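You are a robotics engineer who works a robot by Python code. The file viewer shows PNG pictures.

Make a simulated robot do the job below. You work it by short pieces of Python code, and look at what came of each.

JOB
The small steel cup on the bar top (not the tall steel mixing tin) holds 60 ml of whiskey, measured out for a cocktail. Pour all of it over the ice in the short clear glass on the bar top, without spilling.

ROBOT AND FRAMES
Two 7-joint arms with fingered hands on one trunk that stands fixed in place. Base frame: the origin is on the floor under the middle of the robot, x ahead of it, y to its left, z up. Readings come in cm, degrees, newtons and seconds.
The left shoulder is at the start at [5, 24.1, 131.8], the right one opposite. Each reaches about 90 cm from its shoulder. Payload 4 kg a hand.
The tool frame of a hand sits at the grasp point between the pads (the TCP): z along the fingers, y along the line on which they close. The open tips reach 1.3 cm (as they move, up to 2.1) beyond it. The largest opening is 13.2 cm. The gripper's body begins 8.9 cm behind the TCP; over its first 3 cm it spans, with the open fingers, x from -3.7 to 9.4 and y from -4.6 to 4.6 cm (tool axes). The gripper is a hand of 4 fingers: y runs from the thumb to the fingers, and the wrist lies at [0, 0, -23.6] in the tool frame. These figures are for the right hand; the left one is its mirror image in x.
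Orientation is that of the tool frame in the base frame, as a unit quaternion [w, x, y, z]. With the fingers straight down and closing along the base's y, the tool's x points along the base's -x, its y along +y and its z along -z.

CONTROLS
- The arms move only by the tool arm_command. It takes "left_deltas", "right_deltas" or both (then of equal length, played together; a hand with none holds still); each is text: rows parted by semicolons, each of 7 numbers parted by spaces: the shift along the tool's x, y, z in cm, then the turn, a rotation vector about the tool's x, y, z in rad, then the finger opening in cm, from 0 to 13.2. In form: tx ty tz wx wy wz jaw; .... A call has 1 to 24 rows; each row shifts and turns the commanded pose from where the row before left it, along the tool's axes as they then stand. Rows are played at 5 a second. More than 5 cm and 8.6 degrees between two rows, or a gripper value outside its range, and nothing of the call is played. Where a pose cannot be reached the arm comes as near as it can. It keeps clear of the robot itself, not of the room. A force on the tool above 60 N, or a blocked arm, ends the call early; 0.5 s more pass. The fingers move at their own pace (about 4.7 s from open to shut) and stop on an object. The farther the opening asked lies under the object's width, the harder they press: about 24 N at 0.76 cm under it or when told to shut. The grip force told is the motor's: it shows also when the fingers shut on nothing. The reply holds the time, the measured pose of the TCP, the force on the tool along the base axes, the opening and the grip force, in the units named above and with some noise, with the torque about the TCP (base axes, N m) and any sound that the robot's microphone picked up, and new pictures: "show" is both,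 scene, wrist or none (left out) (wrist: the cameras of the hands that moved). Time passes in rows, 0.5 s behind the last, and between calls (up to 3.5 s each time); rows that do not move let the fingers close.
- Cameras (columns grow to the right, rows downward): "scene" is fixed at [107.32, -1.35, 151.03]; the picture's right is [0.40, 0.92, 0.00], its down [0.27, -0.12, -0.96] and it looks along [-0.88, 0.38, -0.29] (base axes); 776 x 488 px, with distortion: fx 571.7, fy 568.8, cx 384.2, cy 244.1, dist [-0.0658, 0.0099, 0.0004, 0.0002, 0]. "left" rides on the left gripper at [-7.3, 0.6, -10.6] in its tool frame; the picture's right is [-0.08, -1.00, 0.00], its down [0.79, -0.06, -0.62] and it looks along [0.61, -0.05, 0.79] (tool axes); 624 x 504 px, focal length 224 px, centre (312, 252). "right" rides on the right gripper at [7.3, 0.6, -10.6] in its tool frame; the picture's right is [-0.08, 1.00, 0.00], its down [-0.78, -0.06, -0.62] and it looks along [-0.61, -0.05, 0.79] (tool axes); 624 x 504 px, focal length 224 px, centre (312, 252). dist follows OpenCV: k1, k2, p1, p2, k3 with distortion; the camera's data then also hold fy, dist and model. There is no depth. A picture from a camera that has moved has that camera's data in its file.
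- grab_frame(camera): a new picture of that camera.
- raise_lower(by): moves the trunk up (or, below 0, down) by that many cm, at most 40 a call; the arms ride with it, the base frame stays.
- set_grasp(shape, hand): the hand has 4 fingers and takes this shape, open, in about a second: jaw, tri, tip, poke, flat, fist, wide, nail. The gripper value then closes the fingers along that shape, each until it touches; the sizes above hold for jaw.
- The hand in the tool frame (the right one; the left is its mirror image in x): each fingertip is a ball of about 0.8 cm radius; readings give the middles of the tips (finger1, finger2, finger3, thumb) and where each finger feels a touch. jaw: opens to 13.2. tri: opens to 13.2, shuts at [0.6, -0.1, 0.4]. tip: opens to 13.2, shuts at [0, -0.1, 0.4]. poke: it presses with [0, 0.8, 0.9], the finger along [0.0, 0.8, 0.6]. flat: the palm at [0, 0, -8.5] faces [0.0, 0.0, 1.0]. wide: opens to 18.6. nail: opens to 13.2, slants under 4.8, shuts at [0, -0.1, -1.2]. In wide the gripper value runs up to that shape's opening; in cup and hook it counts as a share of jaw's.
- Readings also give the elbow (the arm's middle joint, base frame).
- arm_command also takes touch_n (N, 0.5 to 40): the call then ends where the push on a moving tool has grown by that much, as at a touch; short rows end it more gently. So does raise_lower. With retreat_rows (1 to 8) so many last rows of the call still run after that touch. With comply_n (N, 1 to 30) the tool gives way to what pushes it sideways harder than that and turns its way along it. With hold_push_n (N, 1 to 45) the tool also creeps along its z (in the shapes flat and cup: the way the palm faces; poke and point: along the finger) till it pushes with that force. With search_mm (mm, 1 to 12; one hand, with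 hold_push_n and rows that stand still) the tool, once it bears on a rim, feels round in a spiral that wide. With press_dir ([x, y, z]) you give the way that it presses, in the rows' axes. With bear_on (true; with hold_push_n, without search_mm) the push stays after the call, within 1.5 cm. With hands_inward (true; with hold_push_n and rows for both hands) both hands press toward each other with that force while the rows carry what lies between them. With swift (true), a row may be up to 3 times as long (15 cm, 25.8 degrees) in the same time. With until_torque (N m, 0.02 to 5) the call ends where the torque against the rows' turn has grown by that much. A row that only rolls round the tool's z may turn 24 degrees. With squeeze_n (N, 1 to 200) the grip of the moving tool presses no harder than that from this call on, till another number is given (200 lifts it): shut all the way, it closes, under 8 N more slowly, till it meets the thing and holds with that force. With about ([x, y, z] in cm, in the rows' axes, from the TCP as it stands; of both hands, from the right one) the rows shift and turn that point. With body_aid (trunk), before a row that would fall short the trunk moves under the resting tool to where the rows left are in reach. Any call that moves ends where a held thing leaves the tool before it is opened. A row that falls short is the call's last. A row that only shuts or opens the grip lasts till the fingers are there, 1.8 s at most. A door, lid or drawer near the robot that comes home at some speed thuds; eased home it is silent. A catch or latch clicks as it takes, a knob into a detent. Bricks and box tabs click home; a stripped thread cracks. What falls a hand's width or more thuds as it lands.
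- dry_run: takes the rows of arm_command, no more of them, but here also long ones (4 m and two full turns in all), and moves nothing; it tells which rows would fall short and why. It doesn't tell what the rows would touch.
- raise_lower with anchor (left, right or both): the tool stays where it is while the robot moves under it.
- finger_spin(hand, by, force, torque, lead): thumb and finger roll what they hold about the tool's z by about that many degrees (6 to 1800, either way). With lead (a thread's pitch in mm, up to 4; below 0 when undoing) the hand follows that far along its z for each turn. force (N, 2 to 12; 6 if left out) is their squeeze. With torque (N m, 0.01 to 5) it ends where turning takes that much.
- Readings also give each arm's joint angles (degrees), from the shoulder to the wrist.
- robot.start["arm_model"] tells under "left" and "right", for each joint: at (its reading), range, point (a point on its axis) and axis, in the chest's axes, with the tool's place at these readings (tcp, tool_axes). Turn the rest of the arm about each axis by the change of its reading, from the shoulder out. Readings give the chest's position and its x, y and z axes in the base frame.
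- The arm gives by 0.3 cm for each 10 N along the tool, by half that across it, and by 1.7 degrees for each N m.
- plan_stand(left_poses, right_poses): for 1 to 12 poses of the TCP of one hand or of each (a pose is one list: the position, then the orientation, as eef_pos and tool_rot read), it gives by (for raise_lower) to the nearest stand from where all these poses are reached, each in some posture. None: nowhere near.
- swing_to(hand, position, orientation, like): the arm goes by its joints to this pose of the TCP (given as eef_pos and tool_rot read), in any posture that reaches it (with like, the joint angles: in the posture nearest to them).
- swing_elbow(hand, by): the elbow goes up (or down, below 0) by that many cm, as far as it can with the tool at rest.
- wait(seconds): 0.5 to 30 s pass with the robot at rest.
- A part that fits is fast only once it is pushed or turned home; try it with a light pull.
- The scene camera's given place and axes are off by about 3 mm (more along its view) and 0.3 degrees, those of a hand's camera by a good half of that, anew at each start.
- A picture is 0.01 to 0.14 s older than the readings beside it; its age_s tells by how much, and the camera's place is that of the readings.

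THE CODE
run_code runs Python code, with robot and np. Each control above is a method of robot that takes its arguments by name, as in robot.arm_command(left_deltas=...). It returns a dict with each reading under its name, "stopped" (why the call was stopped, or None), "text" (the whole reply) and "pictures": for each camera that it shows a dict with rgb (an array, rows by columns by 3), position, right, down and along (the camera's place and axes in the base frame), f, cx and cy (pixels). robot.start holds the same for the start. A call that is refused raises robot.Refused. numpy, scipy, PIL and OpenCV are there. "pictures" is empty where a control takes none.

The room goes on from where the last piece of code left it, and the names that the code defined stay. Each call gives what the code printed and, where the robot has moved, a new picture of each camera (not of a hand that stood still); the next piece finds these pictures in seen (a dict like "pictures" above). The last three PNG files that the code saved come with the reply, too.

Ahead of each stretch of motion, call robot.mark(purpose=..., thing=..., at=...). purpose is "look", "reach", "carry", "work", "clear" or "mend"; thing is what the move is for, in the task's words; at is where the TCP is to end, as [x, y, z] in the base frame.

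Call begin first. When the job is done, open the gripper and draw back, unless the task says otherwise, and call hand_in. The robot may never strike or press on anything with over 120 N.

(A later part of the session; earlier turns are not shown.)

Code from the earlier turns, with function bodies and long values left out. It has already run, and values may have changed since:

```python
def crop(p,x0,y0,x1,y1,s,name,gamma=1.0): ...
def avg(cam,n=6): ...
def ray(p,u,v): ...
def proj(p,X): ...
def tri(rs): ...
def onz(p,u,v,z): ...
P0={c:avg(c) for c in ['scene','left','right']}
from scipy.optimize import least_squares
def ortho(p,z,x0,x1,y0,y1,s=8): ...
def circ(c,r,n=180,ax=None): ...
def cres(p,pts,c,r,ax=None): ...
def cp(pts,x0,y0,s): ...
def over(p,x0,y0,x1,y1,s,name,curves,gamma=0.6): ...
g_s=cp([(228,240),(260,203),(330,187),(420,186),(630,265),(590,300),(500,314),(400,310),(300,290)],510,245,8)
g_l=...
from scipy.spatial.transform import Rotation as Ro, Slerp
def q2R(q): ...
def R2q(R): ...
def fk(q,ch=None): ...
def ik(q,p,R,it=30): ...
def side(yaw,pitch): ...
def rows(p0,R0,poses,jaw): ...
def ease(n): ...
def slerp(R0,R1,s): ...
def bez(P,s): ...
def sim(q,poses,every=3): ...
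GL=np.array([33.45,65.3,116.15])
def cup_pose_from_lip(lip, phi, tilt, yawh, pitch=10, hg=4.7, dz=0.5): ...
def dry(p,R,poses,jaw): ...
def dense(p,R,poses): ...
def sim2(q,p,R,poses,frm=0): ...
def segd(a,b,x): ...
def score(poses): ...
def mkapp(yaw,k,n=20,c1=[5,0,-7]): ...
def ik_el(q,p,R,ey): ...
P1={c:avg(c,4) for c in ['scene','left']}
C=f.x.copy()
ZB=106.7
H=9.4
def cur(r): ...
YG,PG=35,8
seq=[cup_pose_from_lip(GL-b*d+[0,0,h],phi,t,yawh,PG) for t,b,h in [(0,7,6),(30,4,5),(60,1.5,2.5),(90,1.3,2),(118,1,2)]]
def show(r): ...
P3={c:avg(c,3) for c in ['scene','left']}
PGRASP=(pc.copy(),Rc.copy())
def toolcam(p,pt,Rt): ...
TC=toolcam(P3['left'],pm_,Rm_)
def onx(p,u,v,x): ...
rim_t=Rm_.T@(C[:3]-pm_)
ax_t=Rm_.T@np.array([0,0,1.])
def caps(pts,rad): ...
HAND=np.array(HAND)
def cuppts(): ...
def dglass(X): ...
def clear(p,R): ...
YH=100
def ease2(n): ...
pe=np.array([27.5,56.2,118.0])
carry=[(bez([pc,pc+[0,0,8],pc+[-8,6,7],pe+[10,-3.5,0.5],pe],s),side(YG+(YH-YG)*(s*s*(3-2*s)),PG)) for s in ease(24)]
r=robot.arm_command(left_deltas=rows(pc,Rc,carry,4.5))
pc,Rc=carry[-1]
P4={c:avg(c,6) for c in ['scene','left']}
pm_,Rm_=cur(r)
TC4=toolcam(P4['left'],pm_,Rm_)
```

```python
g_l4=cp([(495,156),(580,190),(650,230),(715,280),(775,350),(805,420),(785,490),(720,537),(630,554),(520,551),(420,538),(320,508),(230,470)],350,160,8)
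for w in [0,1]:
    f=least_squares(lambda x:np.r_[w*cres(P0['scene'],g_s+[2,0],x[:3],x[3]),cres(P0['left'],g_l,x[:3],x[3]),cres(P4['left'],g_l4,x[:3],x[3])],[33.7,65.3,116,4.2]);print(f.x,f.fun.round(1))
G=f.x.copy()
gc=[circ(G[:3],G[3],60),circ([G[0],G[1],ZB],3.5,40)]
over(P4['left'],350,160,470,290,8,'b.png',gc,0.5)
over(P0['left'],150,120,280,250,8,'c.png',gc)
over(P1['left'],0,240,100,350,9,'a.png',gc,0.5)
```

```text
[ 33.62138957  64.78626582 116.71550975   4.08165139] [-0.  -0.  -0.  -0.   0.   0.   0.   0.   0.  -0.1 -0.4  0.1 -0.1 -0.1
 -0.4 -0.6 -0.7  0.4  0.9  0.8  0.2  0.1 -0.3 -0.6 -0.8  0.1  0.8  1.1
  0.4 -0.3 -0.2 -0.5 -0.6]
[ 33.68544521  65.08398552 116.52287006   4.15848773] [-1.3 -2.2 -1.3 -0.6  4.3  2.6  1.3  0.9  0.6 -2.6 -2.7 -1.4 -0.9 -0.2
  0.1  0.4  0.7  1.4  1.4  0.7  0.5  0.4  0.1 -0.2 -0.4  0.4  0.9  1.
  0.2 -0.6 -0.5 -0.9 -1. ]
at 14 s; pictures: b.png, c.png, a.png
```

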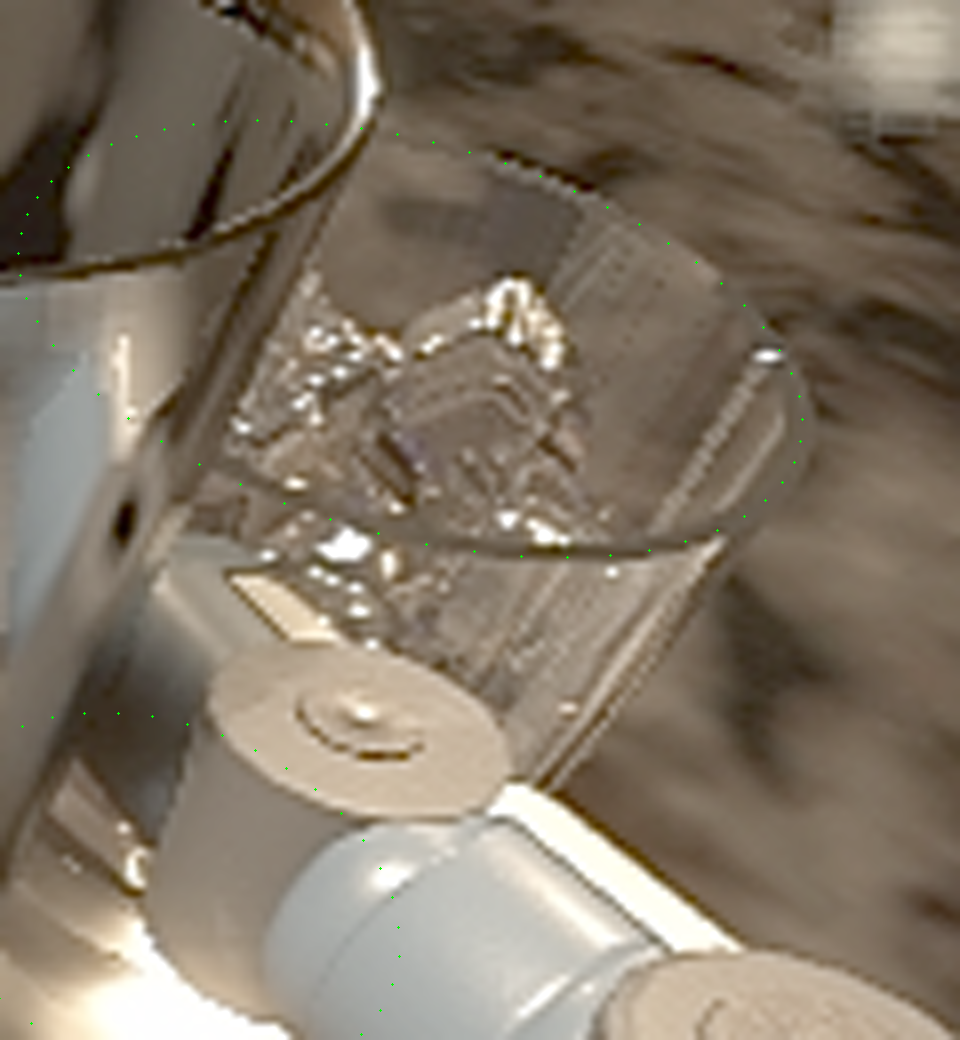

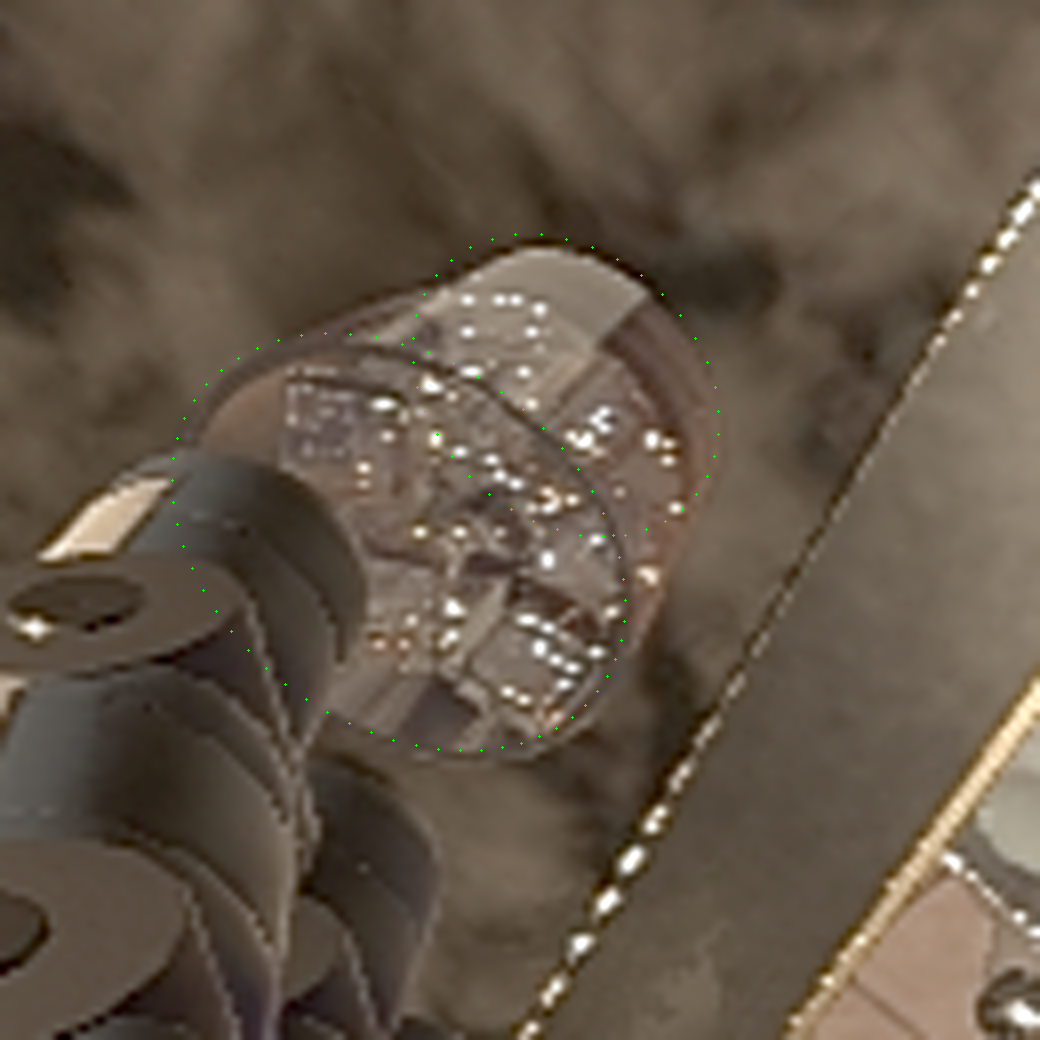

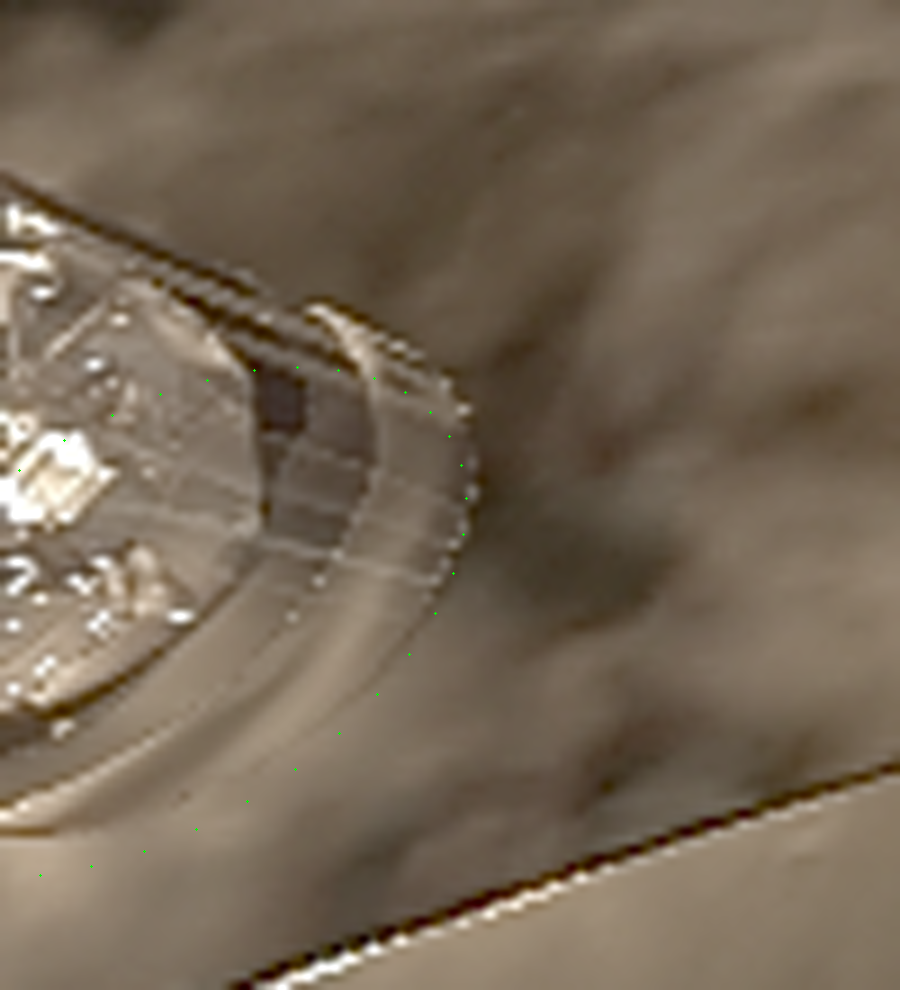

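```python
from scipy.interpolate import PchipInterpolator as PC
GL=np.array([33.68,65.1,116.55])
g=np.mgrid[-3:3:0.06,-3:3:0.06,0:9.1:0.06].reshape(3,-1).T
g=g[np.hypot(g[:,0],g[:,1])<2.3+0.62*g[:,2]/9.1]
for t in range(55,92,3):
    a=np.radians(t);print(t,round(((-(g[:,0]-2.92)*np.sin(a)+(g[:,2]-9.1)*np.cos(a))<0).sum()*0.06**3),end='; ')
print()
PHI=42;dv=np.array([np.cos(np.radians(PHI)),np.sin(np.radians(PHI)),0]);axp=np.cross([0,0,1],dv)
RU=Rc.copy();lip_t=rim_t+3.06*RU.T@dv
lip0=pc+RU@lip_t-GL;print(lip0@dv,lip0@axp,lip0[2])
fb=PC([0,25,45,55,65,90,120],[-(lip0@dv),4.6,2.3,1.6,1.4,1.3,1.0])
fh=PC([0,25,45,55,65,75,90,120],[lip0[2],5.3,4.0,3.2,2.6,2.2,1.8,1.7])
fl=PC([0,25,45,55,120],[lip0@axp,0.35*(lip0@axp),0.03*(lip0@axp),0,0])
def pp(t):
    R=Ro.from_rotvec(axp*np.radians(t)).as_matrix()@RU
    return GL-fb(t)*dv+fl(t)*axp+[0,0,float(fh(t))]-R@lip_t,R
for t in range(0,121,5):print(t,pp(t)[0].round(1),clear(*pp(t)))
full=[pp(t) for t in range(5,121,5)]
print(dry(pc,Rc,full,4.5));_=sim2(r['left_joint angles'],pc,Rc,full[2::3])
```

```text
55 99; 58 89; 61 78; 64 65; 67 53; 70 42; 73 31; 76 21; 79 13; 82 6; 85 1; 88 0; 91 0; 
-7.127936891788614 -2.198731597509071 6.112041369611049
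0 [ 27.5  56.2 118. ] (np.float64(3.2), np.float64(3.43))
5 [ 27.3  56.5 118.2] (np.float64(2.98), np.float64(3.39))
10 [ 27.2  56.8 118.4] (np.float64(2.76), np.float64(3.3))
15 [ 27.2  57.2 118.6] (np.float64(2.54), np.float64(3.16))
20 [ 27.1  57.5 118.9] (np.float64(2.31), np.float64(3.0))
25 [ 27.2  57.8 119.1] (np.float64(2.08), np.float64(2.8))
30 [ 27.3  58.3 119.3] (np.float64(1.79), np.float64(2.54))
35 [ 27.5  58.7 119.4] (np.float64(1.44), np.float64(2.23))
40 [ 27.7  59.1 119.5] (np.float64(1.1), np.float64(1.91))
45 [ 28.   59.5 119.7] (np.float64(0.86), np.float64(1.66))
50 [ 28.2  59.8 119.8] (np.float64(0.67), np.float64(1.44))
55 [ 28.4  60.  119.9] (np.float64(0.6), np.float64(1.3))
60 [ 28.5  60.1 120.1] (np.float64(0.67), np.float64(1.3))
65 [ 28.6  60.2 120.3] (np.float64(0.79), np.float64(1.34))
70 [ 28.7  60.3 120.5] (np.float64(0.96), np.float64(1.42))
75 [ 28.9  60.4 120.8] (np.float64(1.13), np.float64(1.55))
80 [ 29.   60.5 121.1] (np.float64(1.31), np.float64(1.66))
85 [ 29.2  60.7 121.4] (np.float64(1.48), np.float64(1.77))
90 [ 29.4  60.9 121.8] (np.float64(1.69), np.float64(1.72))
95 [ 29.7  61.1 122.1] (np.float64(1.93), np.float64(1.69))
100 [ 30.   61.4 122.5] (np.float64(2.18), np.float64(1.67))
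105 [ 30.3  61.7 122.8] (np.float64(2.43), np.float64(1.65))
110 [ 30.6  62.  123.1] (np.float64(2.69), np.float64(1.64))
115 [ 31.   62.3 123.3] (np.float64(2.95), np.float64(1.63))
120 [ 31.4  62.7 123.5] (np.float64(3.22), np.float64(1.64))
every row is in reach
   1 [ 27.2  57.2 118.6] [146.  24. -13. 137.  79.  85.  71.] elb [ 25.  39. 156.] wr [ 32.  35. 125.] 0.0
   2 [ 27.3  58.3 119.3] [153.  26. -16. 133.  84.  80.  48.] elb [ 22.  40. 158.] wr [ 34.  37. 128.] 0.0
   3 [ 28.   59.5 119.7] [156.  28. -17. 126.  91.  78.  24.] elb [ 20.  41. 158.] wr [ 36.  40. 131.] 0.0
   4 [ 28.5  60.1 120.1] [156.  31. -16. 118.  99.  81.   3.] elb [ 19.  42. 157.] wr [ 39.  43. 132.] 0.0
   5 [ 28.9  60.4 120.8] [155.  33. -15. 110. 106.  87. -17.] elb [ 20.  43. 156.] wr [ 42.  46. 134.] 0.0
   6 [ 29.4  60.9 121.8] [151.  35. -12. 100. 111.  94. -35.] elb [ 21.  44. 155.] wr [ 45.  48. 134.] 0.0
   7 [ 30.3  61.7 122.8] [145.  36. -10.  90. 114. 102. -52.] elb [ 23.  45. 152.] wr [ 48.  51. 134.] 0.0
   8 [ 31.4  62.7 123.5] [137.  37.  -7.  78. 115. 110. -70.] elb [ 26.  45. 149.] wr [ 51.  54. 133.] 0.0
at 14 s; pictures: scene
```

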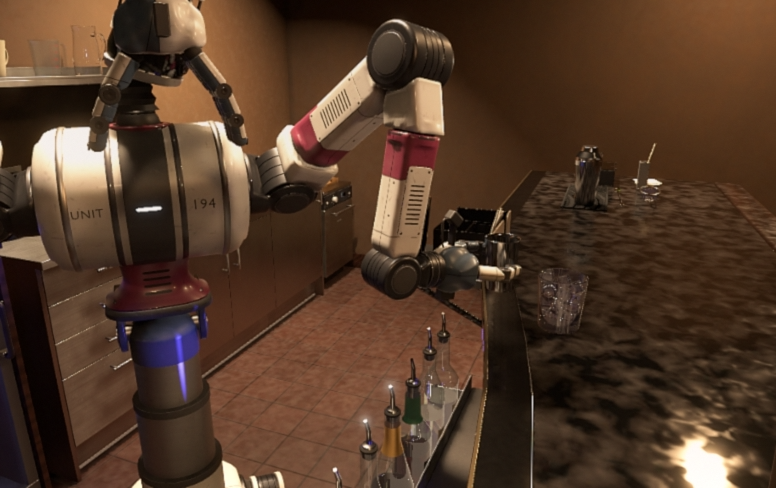

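```python
poses=[pp(56*s) for s in ease(14)]
robot.mark(purpose="work",thing="pour the whiskey over the ice in the short clear glass",at=pp(118)[0].round(1).tolist())
r=robot.arm_command(left_deltas=rows(pc,Rc,poses,4.5))
pc,Rc=poses[-1];show(r)
P5={c:avg(c,3) for c in ['scene','left']}
pm_,Rm_=cur(r);print(pm_-pc,np.degrees(Ro.from_matrix(Rm_@Rc.T).as_rotvec()))
lip=pm_+Rm_@lip_t
cv=[circ(GL,4.15,50),circ(pm_+Rm_@rim_t,C[3],50,Rm_@ax_t),np.array([lip-[0,0,z] for z in np.linspace(0,lip[2]-GL[2],8)])]
over(P5['left'],220,80,500,320,4,'a.png',cv,0.5)
over(P5['scene'],470,215,610,350,7,'b.png',cv,0.5)
```

```text
rows 14 max step [0.63 6.23]
stopped: None
clock: 17.2
left_eef_pos: [28.62, 60.03, 119.98]
left_tool_rot: [0.022, -0.466, 0.735, 0.493]
left_contact_force: [-0.1, -0.2, -2.6]
left_wrist_torque: [0.01, 0.0, 0.0]
left_opening: 4.88
left_grasp_force: 12.2
left_shape: jaw
left_fingertips: [[-2.26, 3.24, 0.48], [-0.05, 3.18, 0.57], [2.31, 3.1, 0.51], [0.02, -3.41, 0.28]]
left_touch: [[-2.27, 2.75, 0.45], [-0.02, 2.75, 0.48], [2.19, 2.51, 0.55], [-0.07, -2.68, 0.24]]
left_joint angles: [156.3, 29.4, -16.6, 120.3, 96.9, 79.5, 8.0]
left_elbow: [19.72, 41.37, 157.47]
left joints allow a turn about the tool's z of: [180.0, -200.0]
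chest position: [3.04, 0.02, 131.81]
[0.21272248 0.05439845 0.06972753] [-0.0665801   0.0478765  -0.25327447]
at 17 s; pictures: scene, left, a.png, b.png
```

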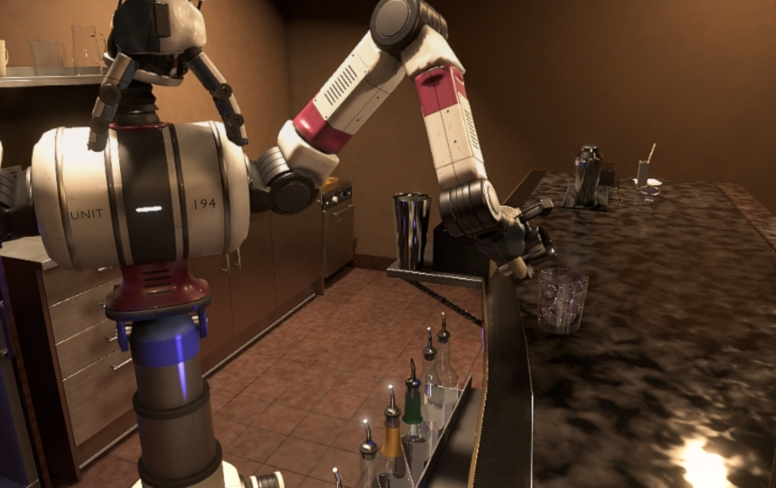

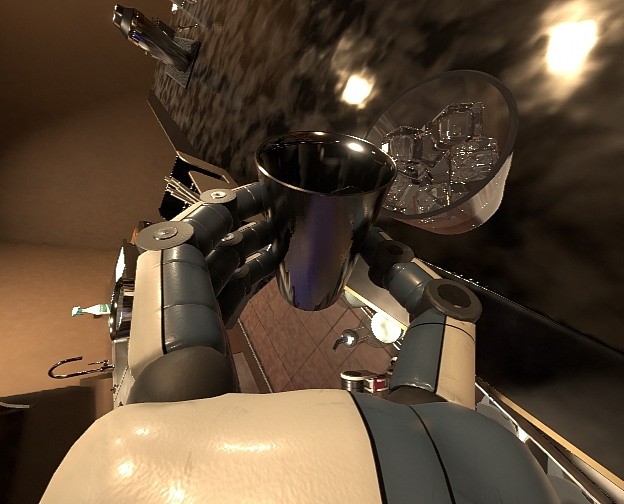

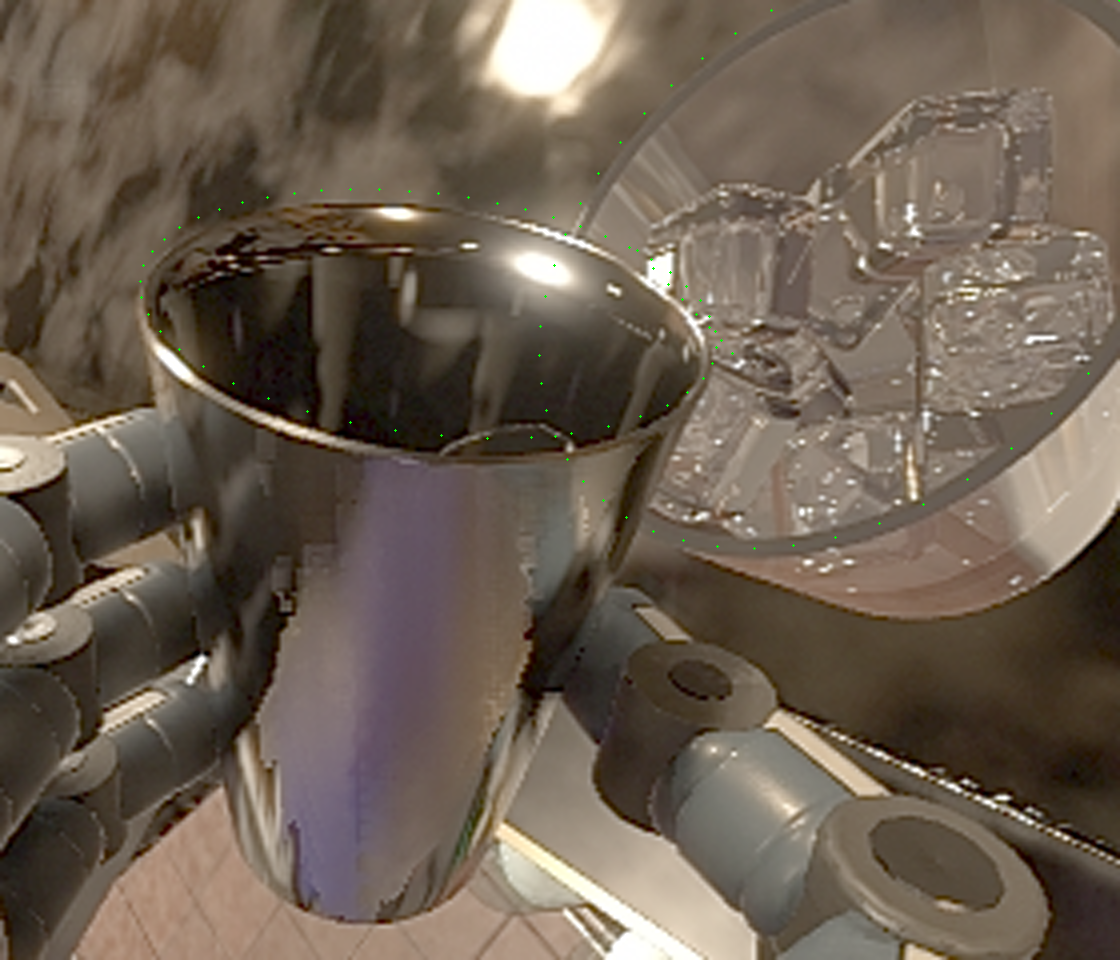

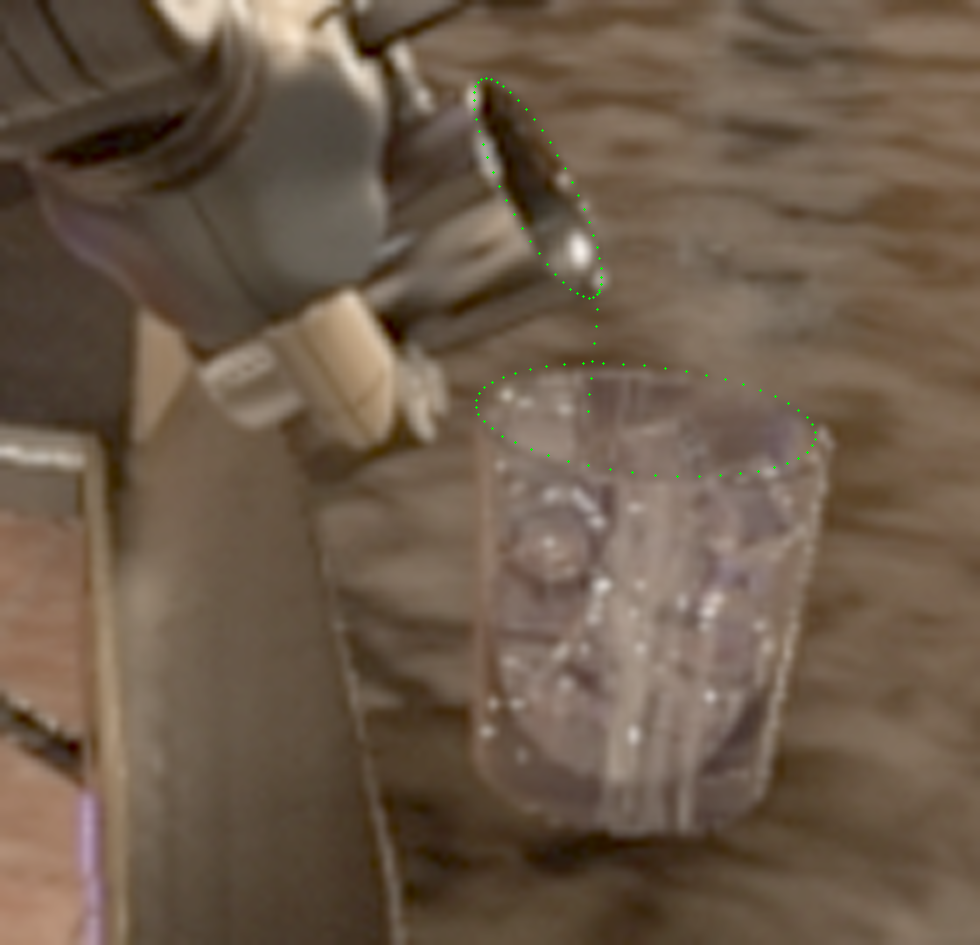

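```python
inc=np.r_[1.5,2.5,2.3,[1.8]*14,2.4,3.6,5.0,6.0,6.0,4.8,2.7]
ts=56+np.cumsum(inc);print(ts.round(1))
poses=[pp(t) for t in ts]
assert 'every row' in dry(pc,Rc,poses,4.5)
r=robot.arm_command(left_deltas=rows(pc,Rc,poses,4.5),show='both')
pc,Rc=poses[-1];show(r)
crop(r['pictures']['left'],220,0,560,300,3,'a.png',0.55)
crop(r['pictures']['scene'],470,195,630,350,6,'b.png',0.55)
r2=robot.wait(seconds=1.5);show(r2)
```

```text
[ 57.5  60.   62.3  64.1  65.9  67.7  69.5  71.3  73.1  74.9  76.7  78.5
  80.3  82.1  83.9  85.7  87.5  89.9  93.5  98.5 104.5 110.5 115.3 118. ]
rows 24 max step [0.65 6.  ]
stopped: None
clock: 23.5
left_eef_pos: [31.28, 62.5, 123.51]
left_tool_rot: [-0.422, -0.221, 0.807, 0.35]
left_contact_force: [-0.6, -0.7, -0.7]
left_wrist_torque: [0.02, 0.0, -0.01]
left_opening: 4.88
left_grasp_force: 12.1
left_shape: jaw
left_fingertips: [[-2.26, 3.24, 0.48], [-0.05, 3.18, 0.57], [2.31, 3.1, 0.51], [0.02, -3.41, 0.28]]
left_touch: [[-2.29, 2.71, 0.27], [0.07, 2.67, 0.48], [2.3, 2.49, 0.66], [0.0, -2.82, 0.2]]
left_joint angles: [136.4, 31.2, -14.4, 79.7, 121.8, 102.9, -70.6]
left_elbow: [27.09, 42.52, 150.49]
left joints allow a turn about the tool's z of: [100.0, -270.0]
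chest position: [3.05, 0.03, 131.99]
stopped: None
clock: 25.8
left_eef_pos: [31.28, 62.5, 123.49]
left_tool_rot: [-0.422, -0.221, 0.807, 0.35]
left_contact_force: [-0.4, 0.1, -0.6]
left_mean force: [0.0, -0.08, -0.75]
left_wrist_torque: [0.02, 0.01, 0.03]
left_opening: 4.88
left_grasp_force: 12.6
left_shape: jaw
left_fingertips: [[-2.26, 3.24, 0.48], [-0.05, 3.18, 0.57], [2.31, 3.1, 0.51], [0.02, -3.41, 0.28]]
left_touch: [[-2.29, 2.7, 0.36], [0.02, 2.56, 0.57], [2.19, 2.56, 0.66], [0.05, -2.84, 0.19]]
left_joint angles: [136.4, 31.2, -14.4, 79.7, 121.7, 102.9, -70.5]
left_elbow: [27.01, 42.58, 150.93]
chest position: [3.06, 0.03, 131.98]
at 26 s; pictures: scene, left, a.png, b.png
```

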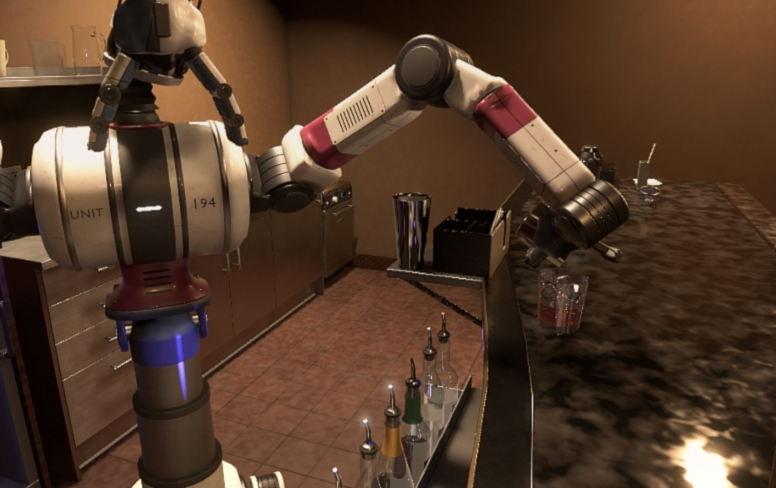

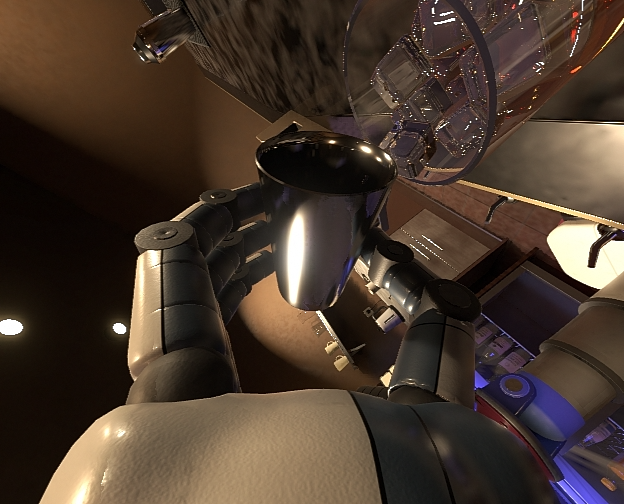

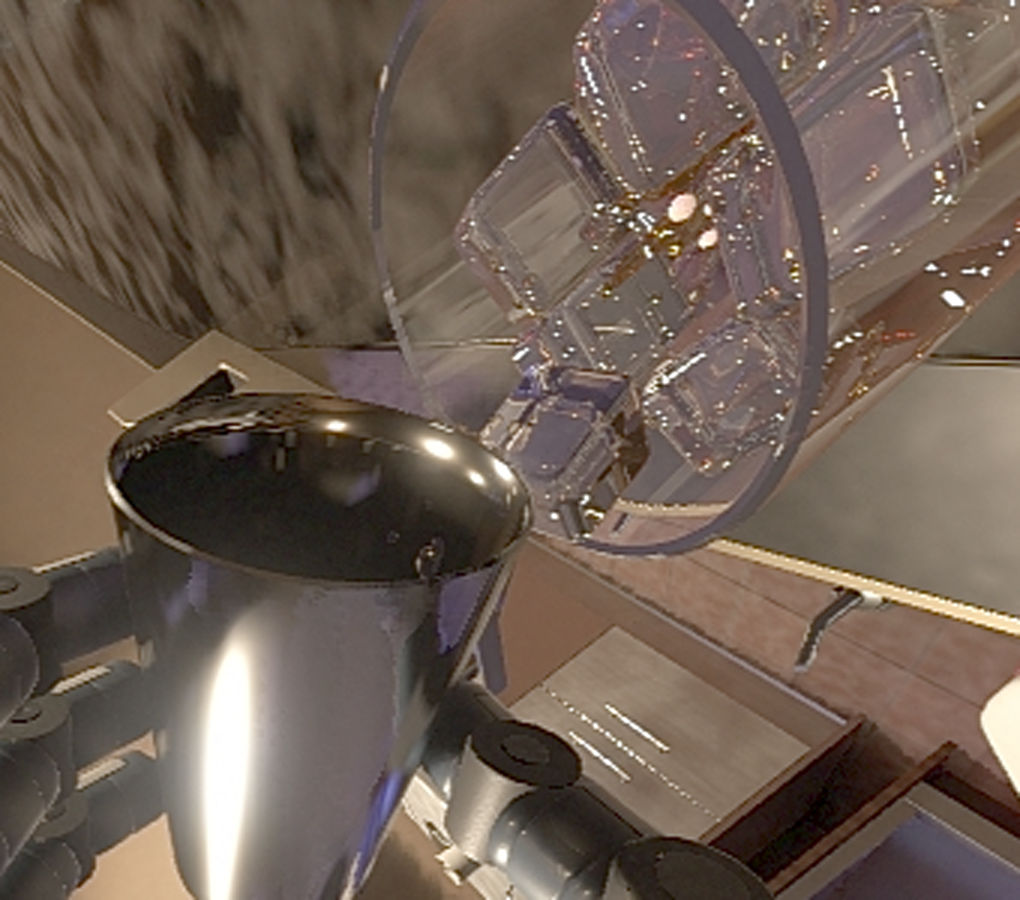

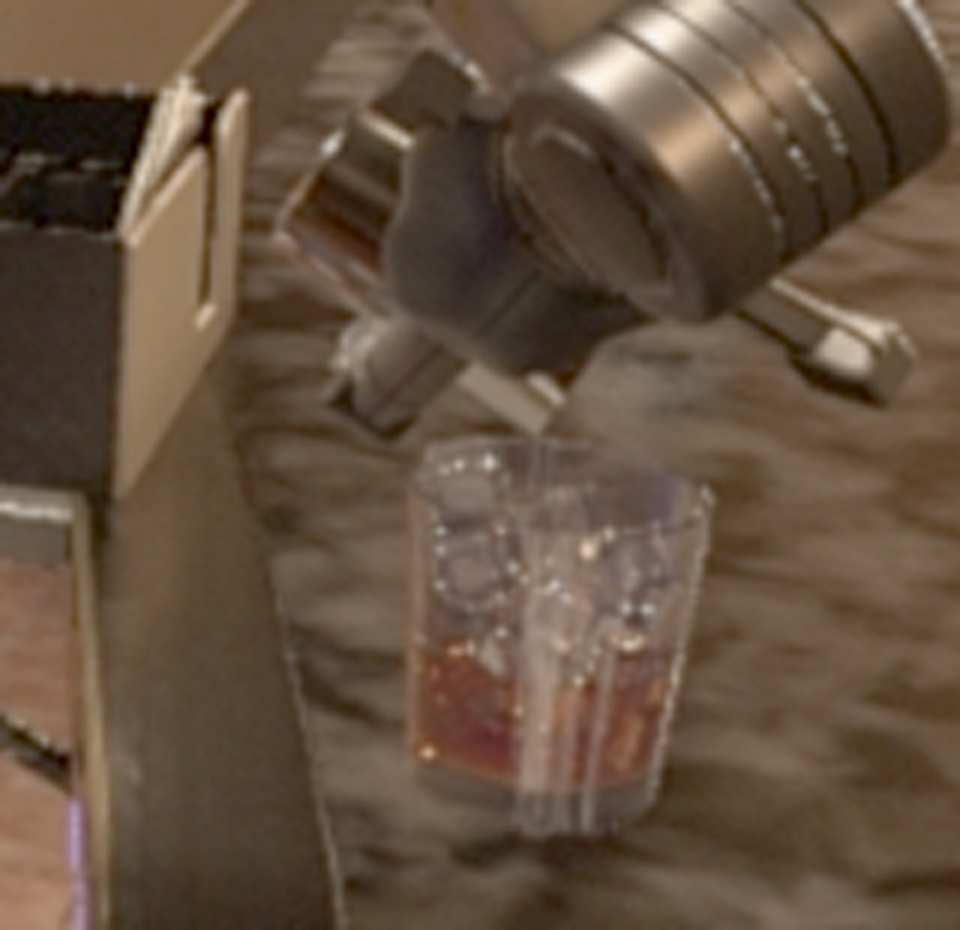

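```python
P6={c:avg(c,3) for c in ['scene','left']}
crop(P6['left'],240,40,520,260,4,'a.png',0.5)
def trap(n,k=3,k2=4):
    v=np.ones(n);v[:k]=np.arange(1,k+1)/(k+1);v[-k2:]=np.arange(k2,0,-1)/(k2+1);return np.cumsum(v)/v.sum()
pdn=PGRASP[0]+[0,0,0.9]
ss=np.linspace(0,1,201)
def ori(s):
    t=118*(1-PC([0,0.3,0.6,0.9,1],[0,0.42,0.78,1,1])(s));y=(YG-YH)*PC([0,0.2,0.5,0.9,1],[0,0.06,0.42,0.94,1])(s)
    return Ro.from_euler('z',y,degrees=True).as_matrix()@Ro.from_rotvec(axp*np.radians(t)).as_matrix()@RU,float(t)
kp=PC([0,0.2,0.35,0.55,0.75,0.9,1],np.array([pc,[30.6,61.0,123.6],[34.5,57.8,123.6],[46,49.8,122.3],[58.5,42.2,119.3],[63.6,39.5,115.2],pdn]))
back=[(kp(s),ori(s)[0]) for s in trap(24,2,4)]
for (p,R),s in zip(back,trap(24,2,4)):
    print(p.round(1),round(ori(s)[1]),clear(p,R),(p+R@lip_t-GL).round(1),round((cuppts()@R.T+p)[:,2].min()-ZB,1))
print(dry(pc,Rc,back,4.5));_=rows(pc,Rc,back,4.5);_=sim2(r['left_joint angles'],pc,Rc,back[2::3])
```

```text
[ 31.1  62.5 123.5] 115 (np.float64(3.06), np.float64(1.78)) [-0.7 -0.5  1.8] 11.6
[ 30.9  62.4 123.5] 110 (np.float64(2.96), np.float64(2.1)) [-0.6 -0.3  2.2] 11.9
[ 30.7  62.1 123.6] 101 (np.float64(2.89), np.float64(2.65)) [-0.2 -0.3  2.7] 12.5
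[ 30.6  61.6 123.6] 93 (np.float64(2.88), np.float64(3.26)) [ 0.2 -0.4  3.3] 13.1
[ 30.6  61.1 123.6] 86 (np.float64(2.93), np.float64(3.91)) [ 0.6 -0.7  4. ] 13.8
[ 31.   60.4 123.6] 78 (np.float64(3.05), np.float64(3.97)) [ 1.4 -1.3  4.7] 13.2
[ 32.2  59.5 123.6] 71 (np.float64(3.42), np.float64(3.98)) [ 3.  -2.4  5.4] 12.7
[ 33.9  58.3 123.6] 63 (np.float64(4.33), np.float64(4.02)) [ 5.  -3.8  6.1] 12.3
[ 35.8  56.8 123.6] 56 (np.float64(5.92), np.float64(4.28)) [ 7.2 -5.5  6.8] 11.9
[ 38.3  55.  123.3] 49 (np.float64(7.78), np.float64(5.2)) [ 9.9 -7.8  7.3] 11.4
[ 41.3  52.9 123. ] 42 (np.float64(8.76), np.float64(7.3)) [ 13.  -10.3   7.6] 10.9
[ 44.4  50.9 122.5] 35 (np.float64(10.65), np.float64(10.2)) [ 16.  -12.8   7.8] 10.4
[ 47.3  48.9 122.1] 29 (np.float64(13.03), np.float64(13.34)) [ 18.8 -15.1   7.9] 9.9
[ 50.5  46.9 121.5] 24 (np.float64(15.93), np.float64(16.94)) [ 21.8 -17.5   7.8] 9.3
[ 53.8  45.  120.8] 18 (np.float64(18.78), np.float64(20.75)) [ 24.8 -19.9   7.6] 8.7
[ 56.7  43.2 120. ] 13 (np.float64(21.32), np.float64(24.32)) [ 27.4 -22.    7.2] 8.0
[ 59.   41.9 119.1] 8 (np.float64(23.16), np.float64(27.21)) [ 29.4 -23.6   6.7] 7.3
[ 61.1  40.8 117.9] 4 (np.float64(24.98), np.float64(29.73)) [ 31.1 -24.9   5.7] 6.2
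[ 62.8  39.9 116.5] 1 (np.float64(26.57), np.float64(31.53)) [ 32.5 -25.9   4.5] 5.0
[ 63.6  39.5 115.1] 0 (np.float64(27.32), np.float64(32.36)) [ 33.3 -26.5   3.2] 3.6
[ 64.   39.4 114. ] 0 (np.float64(27.53), np.float64(32.61)) [ 33.6 -26.7   2.1] 2.5
[ 64.1  39.3 113.1] 0 (np.float64(27.62), np.float64(32.74)) [ 33.7 -26.8   1.2] 1.7
[ 64.2  39.3 112.5] 0 (np.float64(27.63), np.float64(32.78)) [ 33.8 -26.9   0.7] 1.1
[ 64.2  39.3 112.3] 0 (np.float64(27.62), np.float64(32.79)) [ 33.8 -26.9   0.4] 0.8
every row is in reach
rows 24 max step [3.87 8.52]
   1 [ 30.7  62.1 123.6] [145.  29. -17.  91. 119.  93. -54.] elb [ 25.  41. 154.] wr [ 48.  51. 135.] 0.0
   2 [ 31.   60.4 123.6] [154.  22. -19. 108. 112.  78. -28.] elb [ 22.  38. 159.] wr [ 43.  45. 136.] 0.0
   3 [ 35.8  56.8 123.6] [156.  14. -15. 121.  99.  66.  -1.] elb [ 21.  33. 161.] wr [ 41.  37. 136.] 0.0
   4 [ 44.4  50.9 122.5] [150.   5.  -7. 125.  84.  61.  30.] elb [ 25.  28. 160.] wr [ 41.  30. 132.] 0.0
   5 [ 53.8  45.  120.8] [141.   1.  -1. 121.  67.  63.  54.] elb [ 29.  25. 157.] wr [ 43.  25. 128.] 0.0
   6 [ 61.1  40.8 117.9] [130.   1.   0. 115.  48.  70.  75.] elb [ 33.  24. 152.] wr [ 45.  24. 122.] 0.0
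   7 [ 64.   39.4 114. ] [122.   2.  -1. 110.  37.  72.  83.] elb [ 36.  25. 148.] wr [ 45.  25. 117.] 0.0
   8 [ 64.2  39.3 112.3] [120.   2.  -1. 109.  34.  73.  84.] elb [ 36.  25. 146.] wr [ 45.  26. 116.] 0.0
at 27 s; pictures: scene, a.png
```

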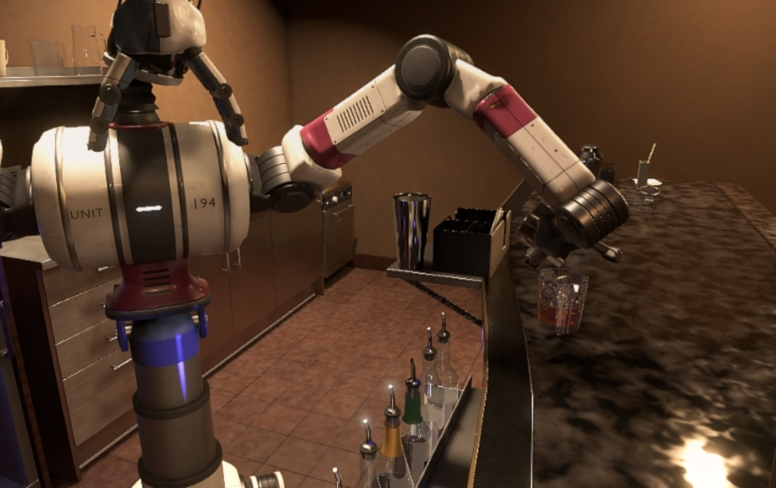

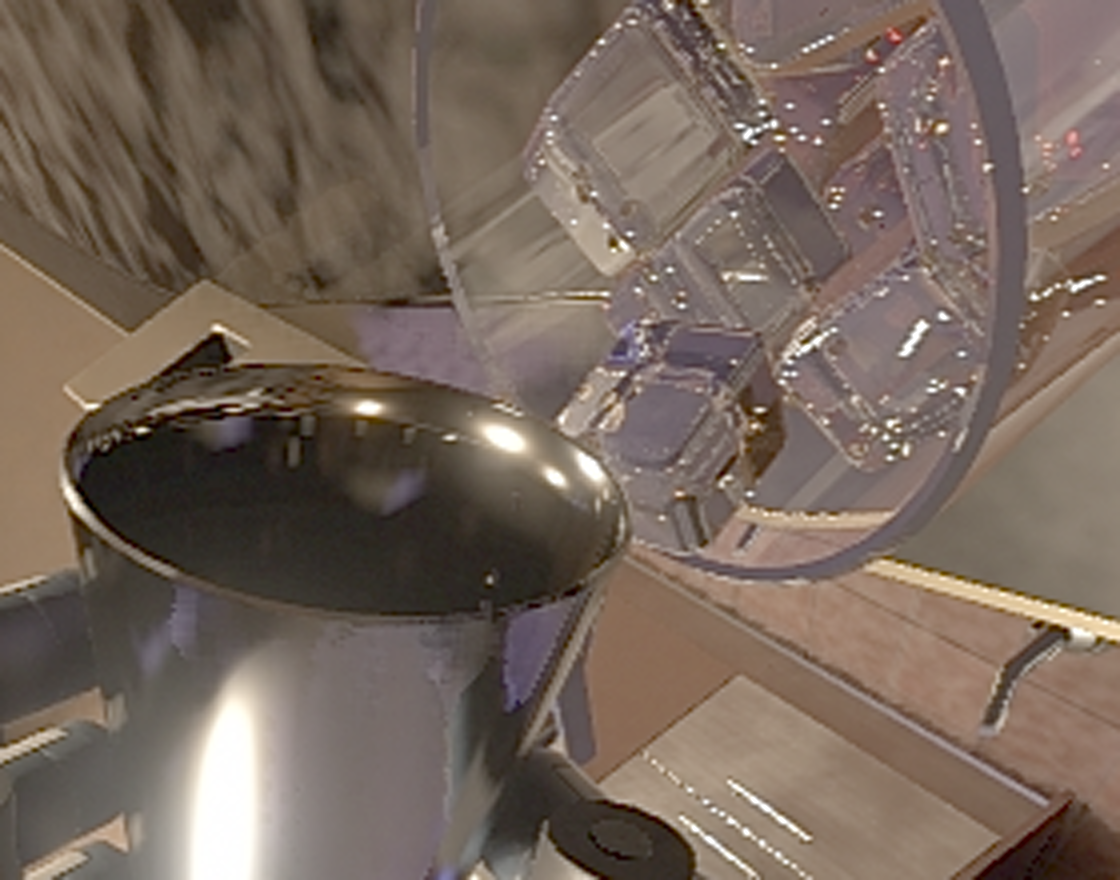

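```python
nb=np.array([0.578,0.816,0])*0.3
back=[(kp(s)+nb*s,ori(s)[0]) for s in trap(24,2,4)]
assert 'every row' in dry(pc,Rc,back,4.5)
robot.mark(purpose="carry",thing="empty small steel cup, back to its place on the bar top",at=(PGRASP[0]+nb).round(1).tolist())
r=robot.arm_command(left_deltas=rows(pc,Rc,back,4.5))
pc,Rc=back[-1];show(r)
if r['stopped'] is None and np.linalg.norm(cur(r)[0]-pc)<0.5:
    poses=[(pc-[0,0,z],Rc) for z in [0.3,0.55,0.75,0.9,1.0,1.1]]
    r=robot.arm_command(left_deltas=rows(pc,Rc,poses,4.5),touch_n=2.5);show(r)
```

```text
rows 24 max step [3.87 8.52]
stopped: None
clock: 31.7
left_eef_pos: [64.28, 39.39, 112.1]
left_tool_rot: [0.627, -0.226, 0.719, 0.198]
left_contact_force: [0.7, 0.3, -1.4]
left_wrist_torque: [-0.01, -0.02, -0.02]
left_opening: 4.88
left_grasp_force: 12.3
left_shape: jaw
left_fingertips: [[-2.26, 3.24, 0.48], [-0.05, 3.18, 0.57], [2.31, 3.1, 0.51], [0.02, -3.41, 0.28]]
left_touch: [[-2.26, 2.68, 0.34], [0.02, 2.66, 0.53], [2.17, 2.54, 0.55], [-0.03, -2.69, 0.23]]
left_joint angles: [119.5, 2.4, -1.4, 109.0, 33.4, 73.4, 84.3]
left_elbow: [36.45, 25.82, 146.39]
left joints allow a turn about the tool's z of: [50.0, -190.0]
chest position: [3.07, 0.03, 131.97]
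rows 6 max step [0.3 0. ]
stopped: stopped in row 6 (left hand): the force on the tool changed by as much as was asked; the commanded pose now lies on the row's line, as far along as the tool got
clock: 33.6
left_eef_pos: [64.44, 39.47, 111.49]
left_tool_rot: [0.627, -0.227, 0.719, 0.197]
left_contact_force: [0.8, 0.8, 0.2]
left_wrist_torque: [0.01, -0.05, 0.01]
left_opening: 4.88
left_grasp_force: 12.8
left_shape: jaw
left_fingertips: [[-2.26, 3.24, 0.48], [-0.05, 3.18, 0.57], [2.31, 3.1, 0.51], [0.02, -3.41, 0.28]]
left_touch: [[-2.32, 2.85, 0.44], [-0.07, 2.66, 0.48], [2.26, 2.49, 0.59], [-0.01, -2.73, 0.22]]
left_joint angles: [118.2, 1.9, -1.8, 108.1, 33.5, 73.3, 85.0]
left_elbow: [36.94, 25.32, 145.34]
left joints allow a turn about the tool's z of: [50.0, -190.0]
chest position: [3.1, -0.04, 131.83]
stopped in row 6 (left hand): the force on the tool changed by as much as was asked; the commanded pose now lies on the row's line, as far along as the tool got
at 34 s; pictures: scene, left
```

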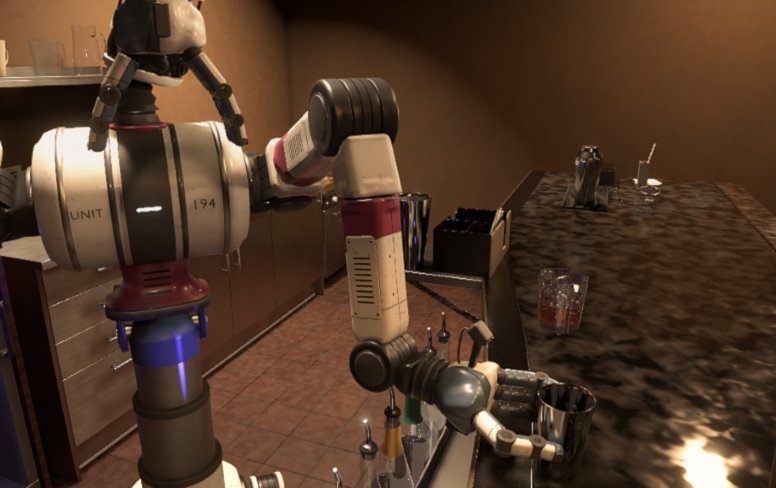

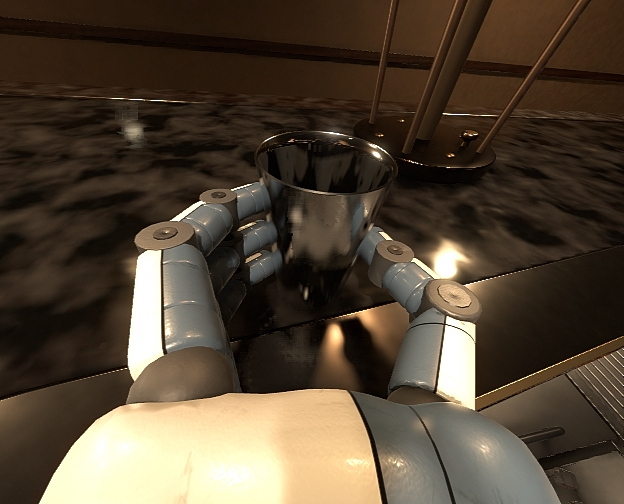

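```python
pc=cur(r)[0]
pf=np.array([55.5,35.5,127.]);Rf=side(35,25)
ret=[(pc,Rc)]+[(bez([pc,pc-6*Rc[:,2]+[0,0,1],pf-[0,0,9],pf],s),slerp(Rc,Rf,s)) for s in ease(13)]
assert 'every row' in dry(pc,Rc,ret,9)
robot.mark(purpose="clear",thing="small steel cup",at=pf.tolist())
r=robot.arm_command(left_deltas=rows(pc,Rc,ret,np.minimum(8.5+0.55*np.arange(14),13.2)))
show(r)
P7={c:avg(c,5) for c in ['scene','left']}
u,v=proj(P7['left'],C[:3])[0].astype(int)
crop(P7['left'],u-50,v-40,u+50,v+70,9,'a.png',0.5)
a=np.hstack([P0['scene']['rgb'][230:488,460:640],P7['scene']['rgb'][230:488,460:640]])
crop({'rgb':a},0,0,360,258,4,'b.png',0.55)
crop(P7['left'],0,200,200,440,4,'c.png',0.5)
```

```text
rows 14 max step [2.29 2.05]
stopped: None
clock: 37.8
left_eef_pos: [55.35, 35.31, 126.89]
left_tool_rot: [0.515, -0.251, 0.804, 0.159]
left_contact_force: [-0.1, 0.5, 0.4]
left_wrist_torque: [0.03, 0.0, -0.01]
left_opening: 13.19
left_grasp_force: 0.1
left_shape: jaw
left_fingertips: [[-2.34, 7.37, 0.62], [0.0, 7.43, 0.64], [2.25, 7.36, 0.48], [-0.04, -7.57, 0.42]]
left_joint angles: [159.8, 1.3, 2.5, 130.9, 51.2, 45.5, 64.1]
left_elbow: [19.92, 24.84, 162.89]
left joints allow a turn about the tool's z of: [50.0, -160.0]
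chest position: [3.07, -0.06, 131.87]
at 38 s; pictures: scene, left, a.png, b.png, c.png
```

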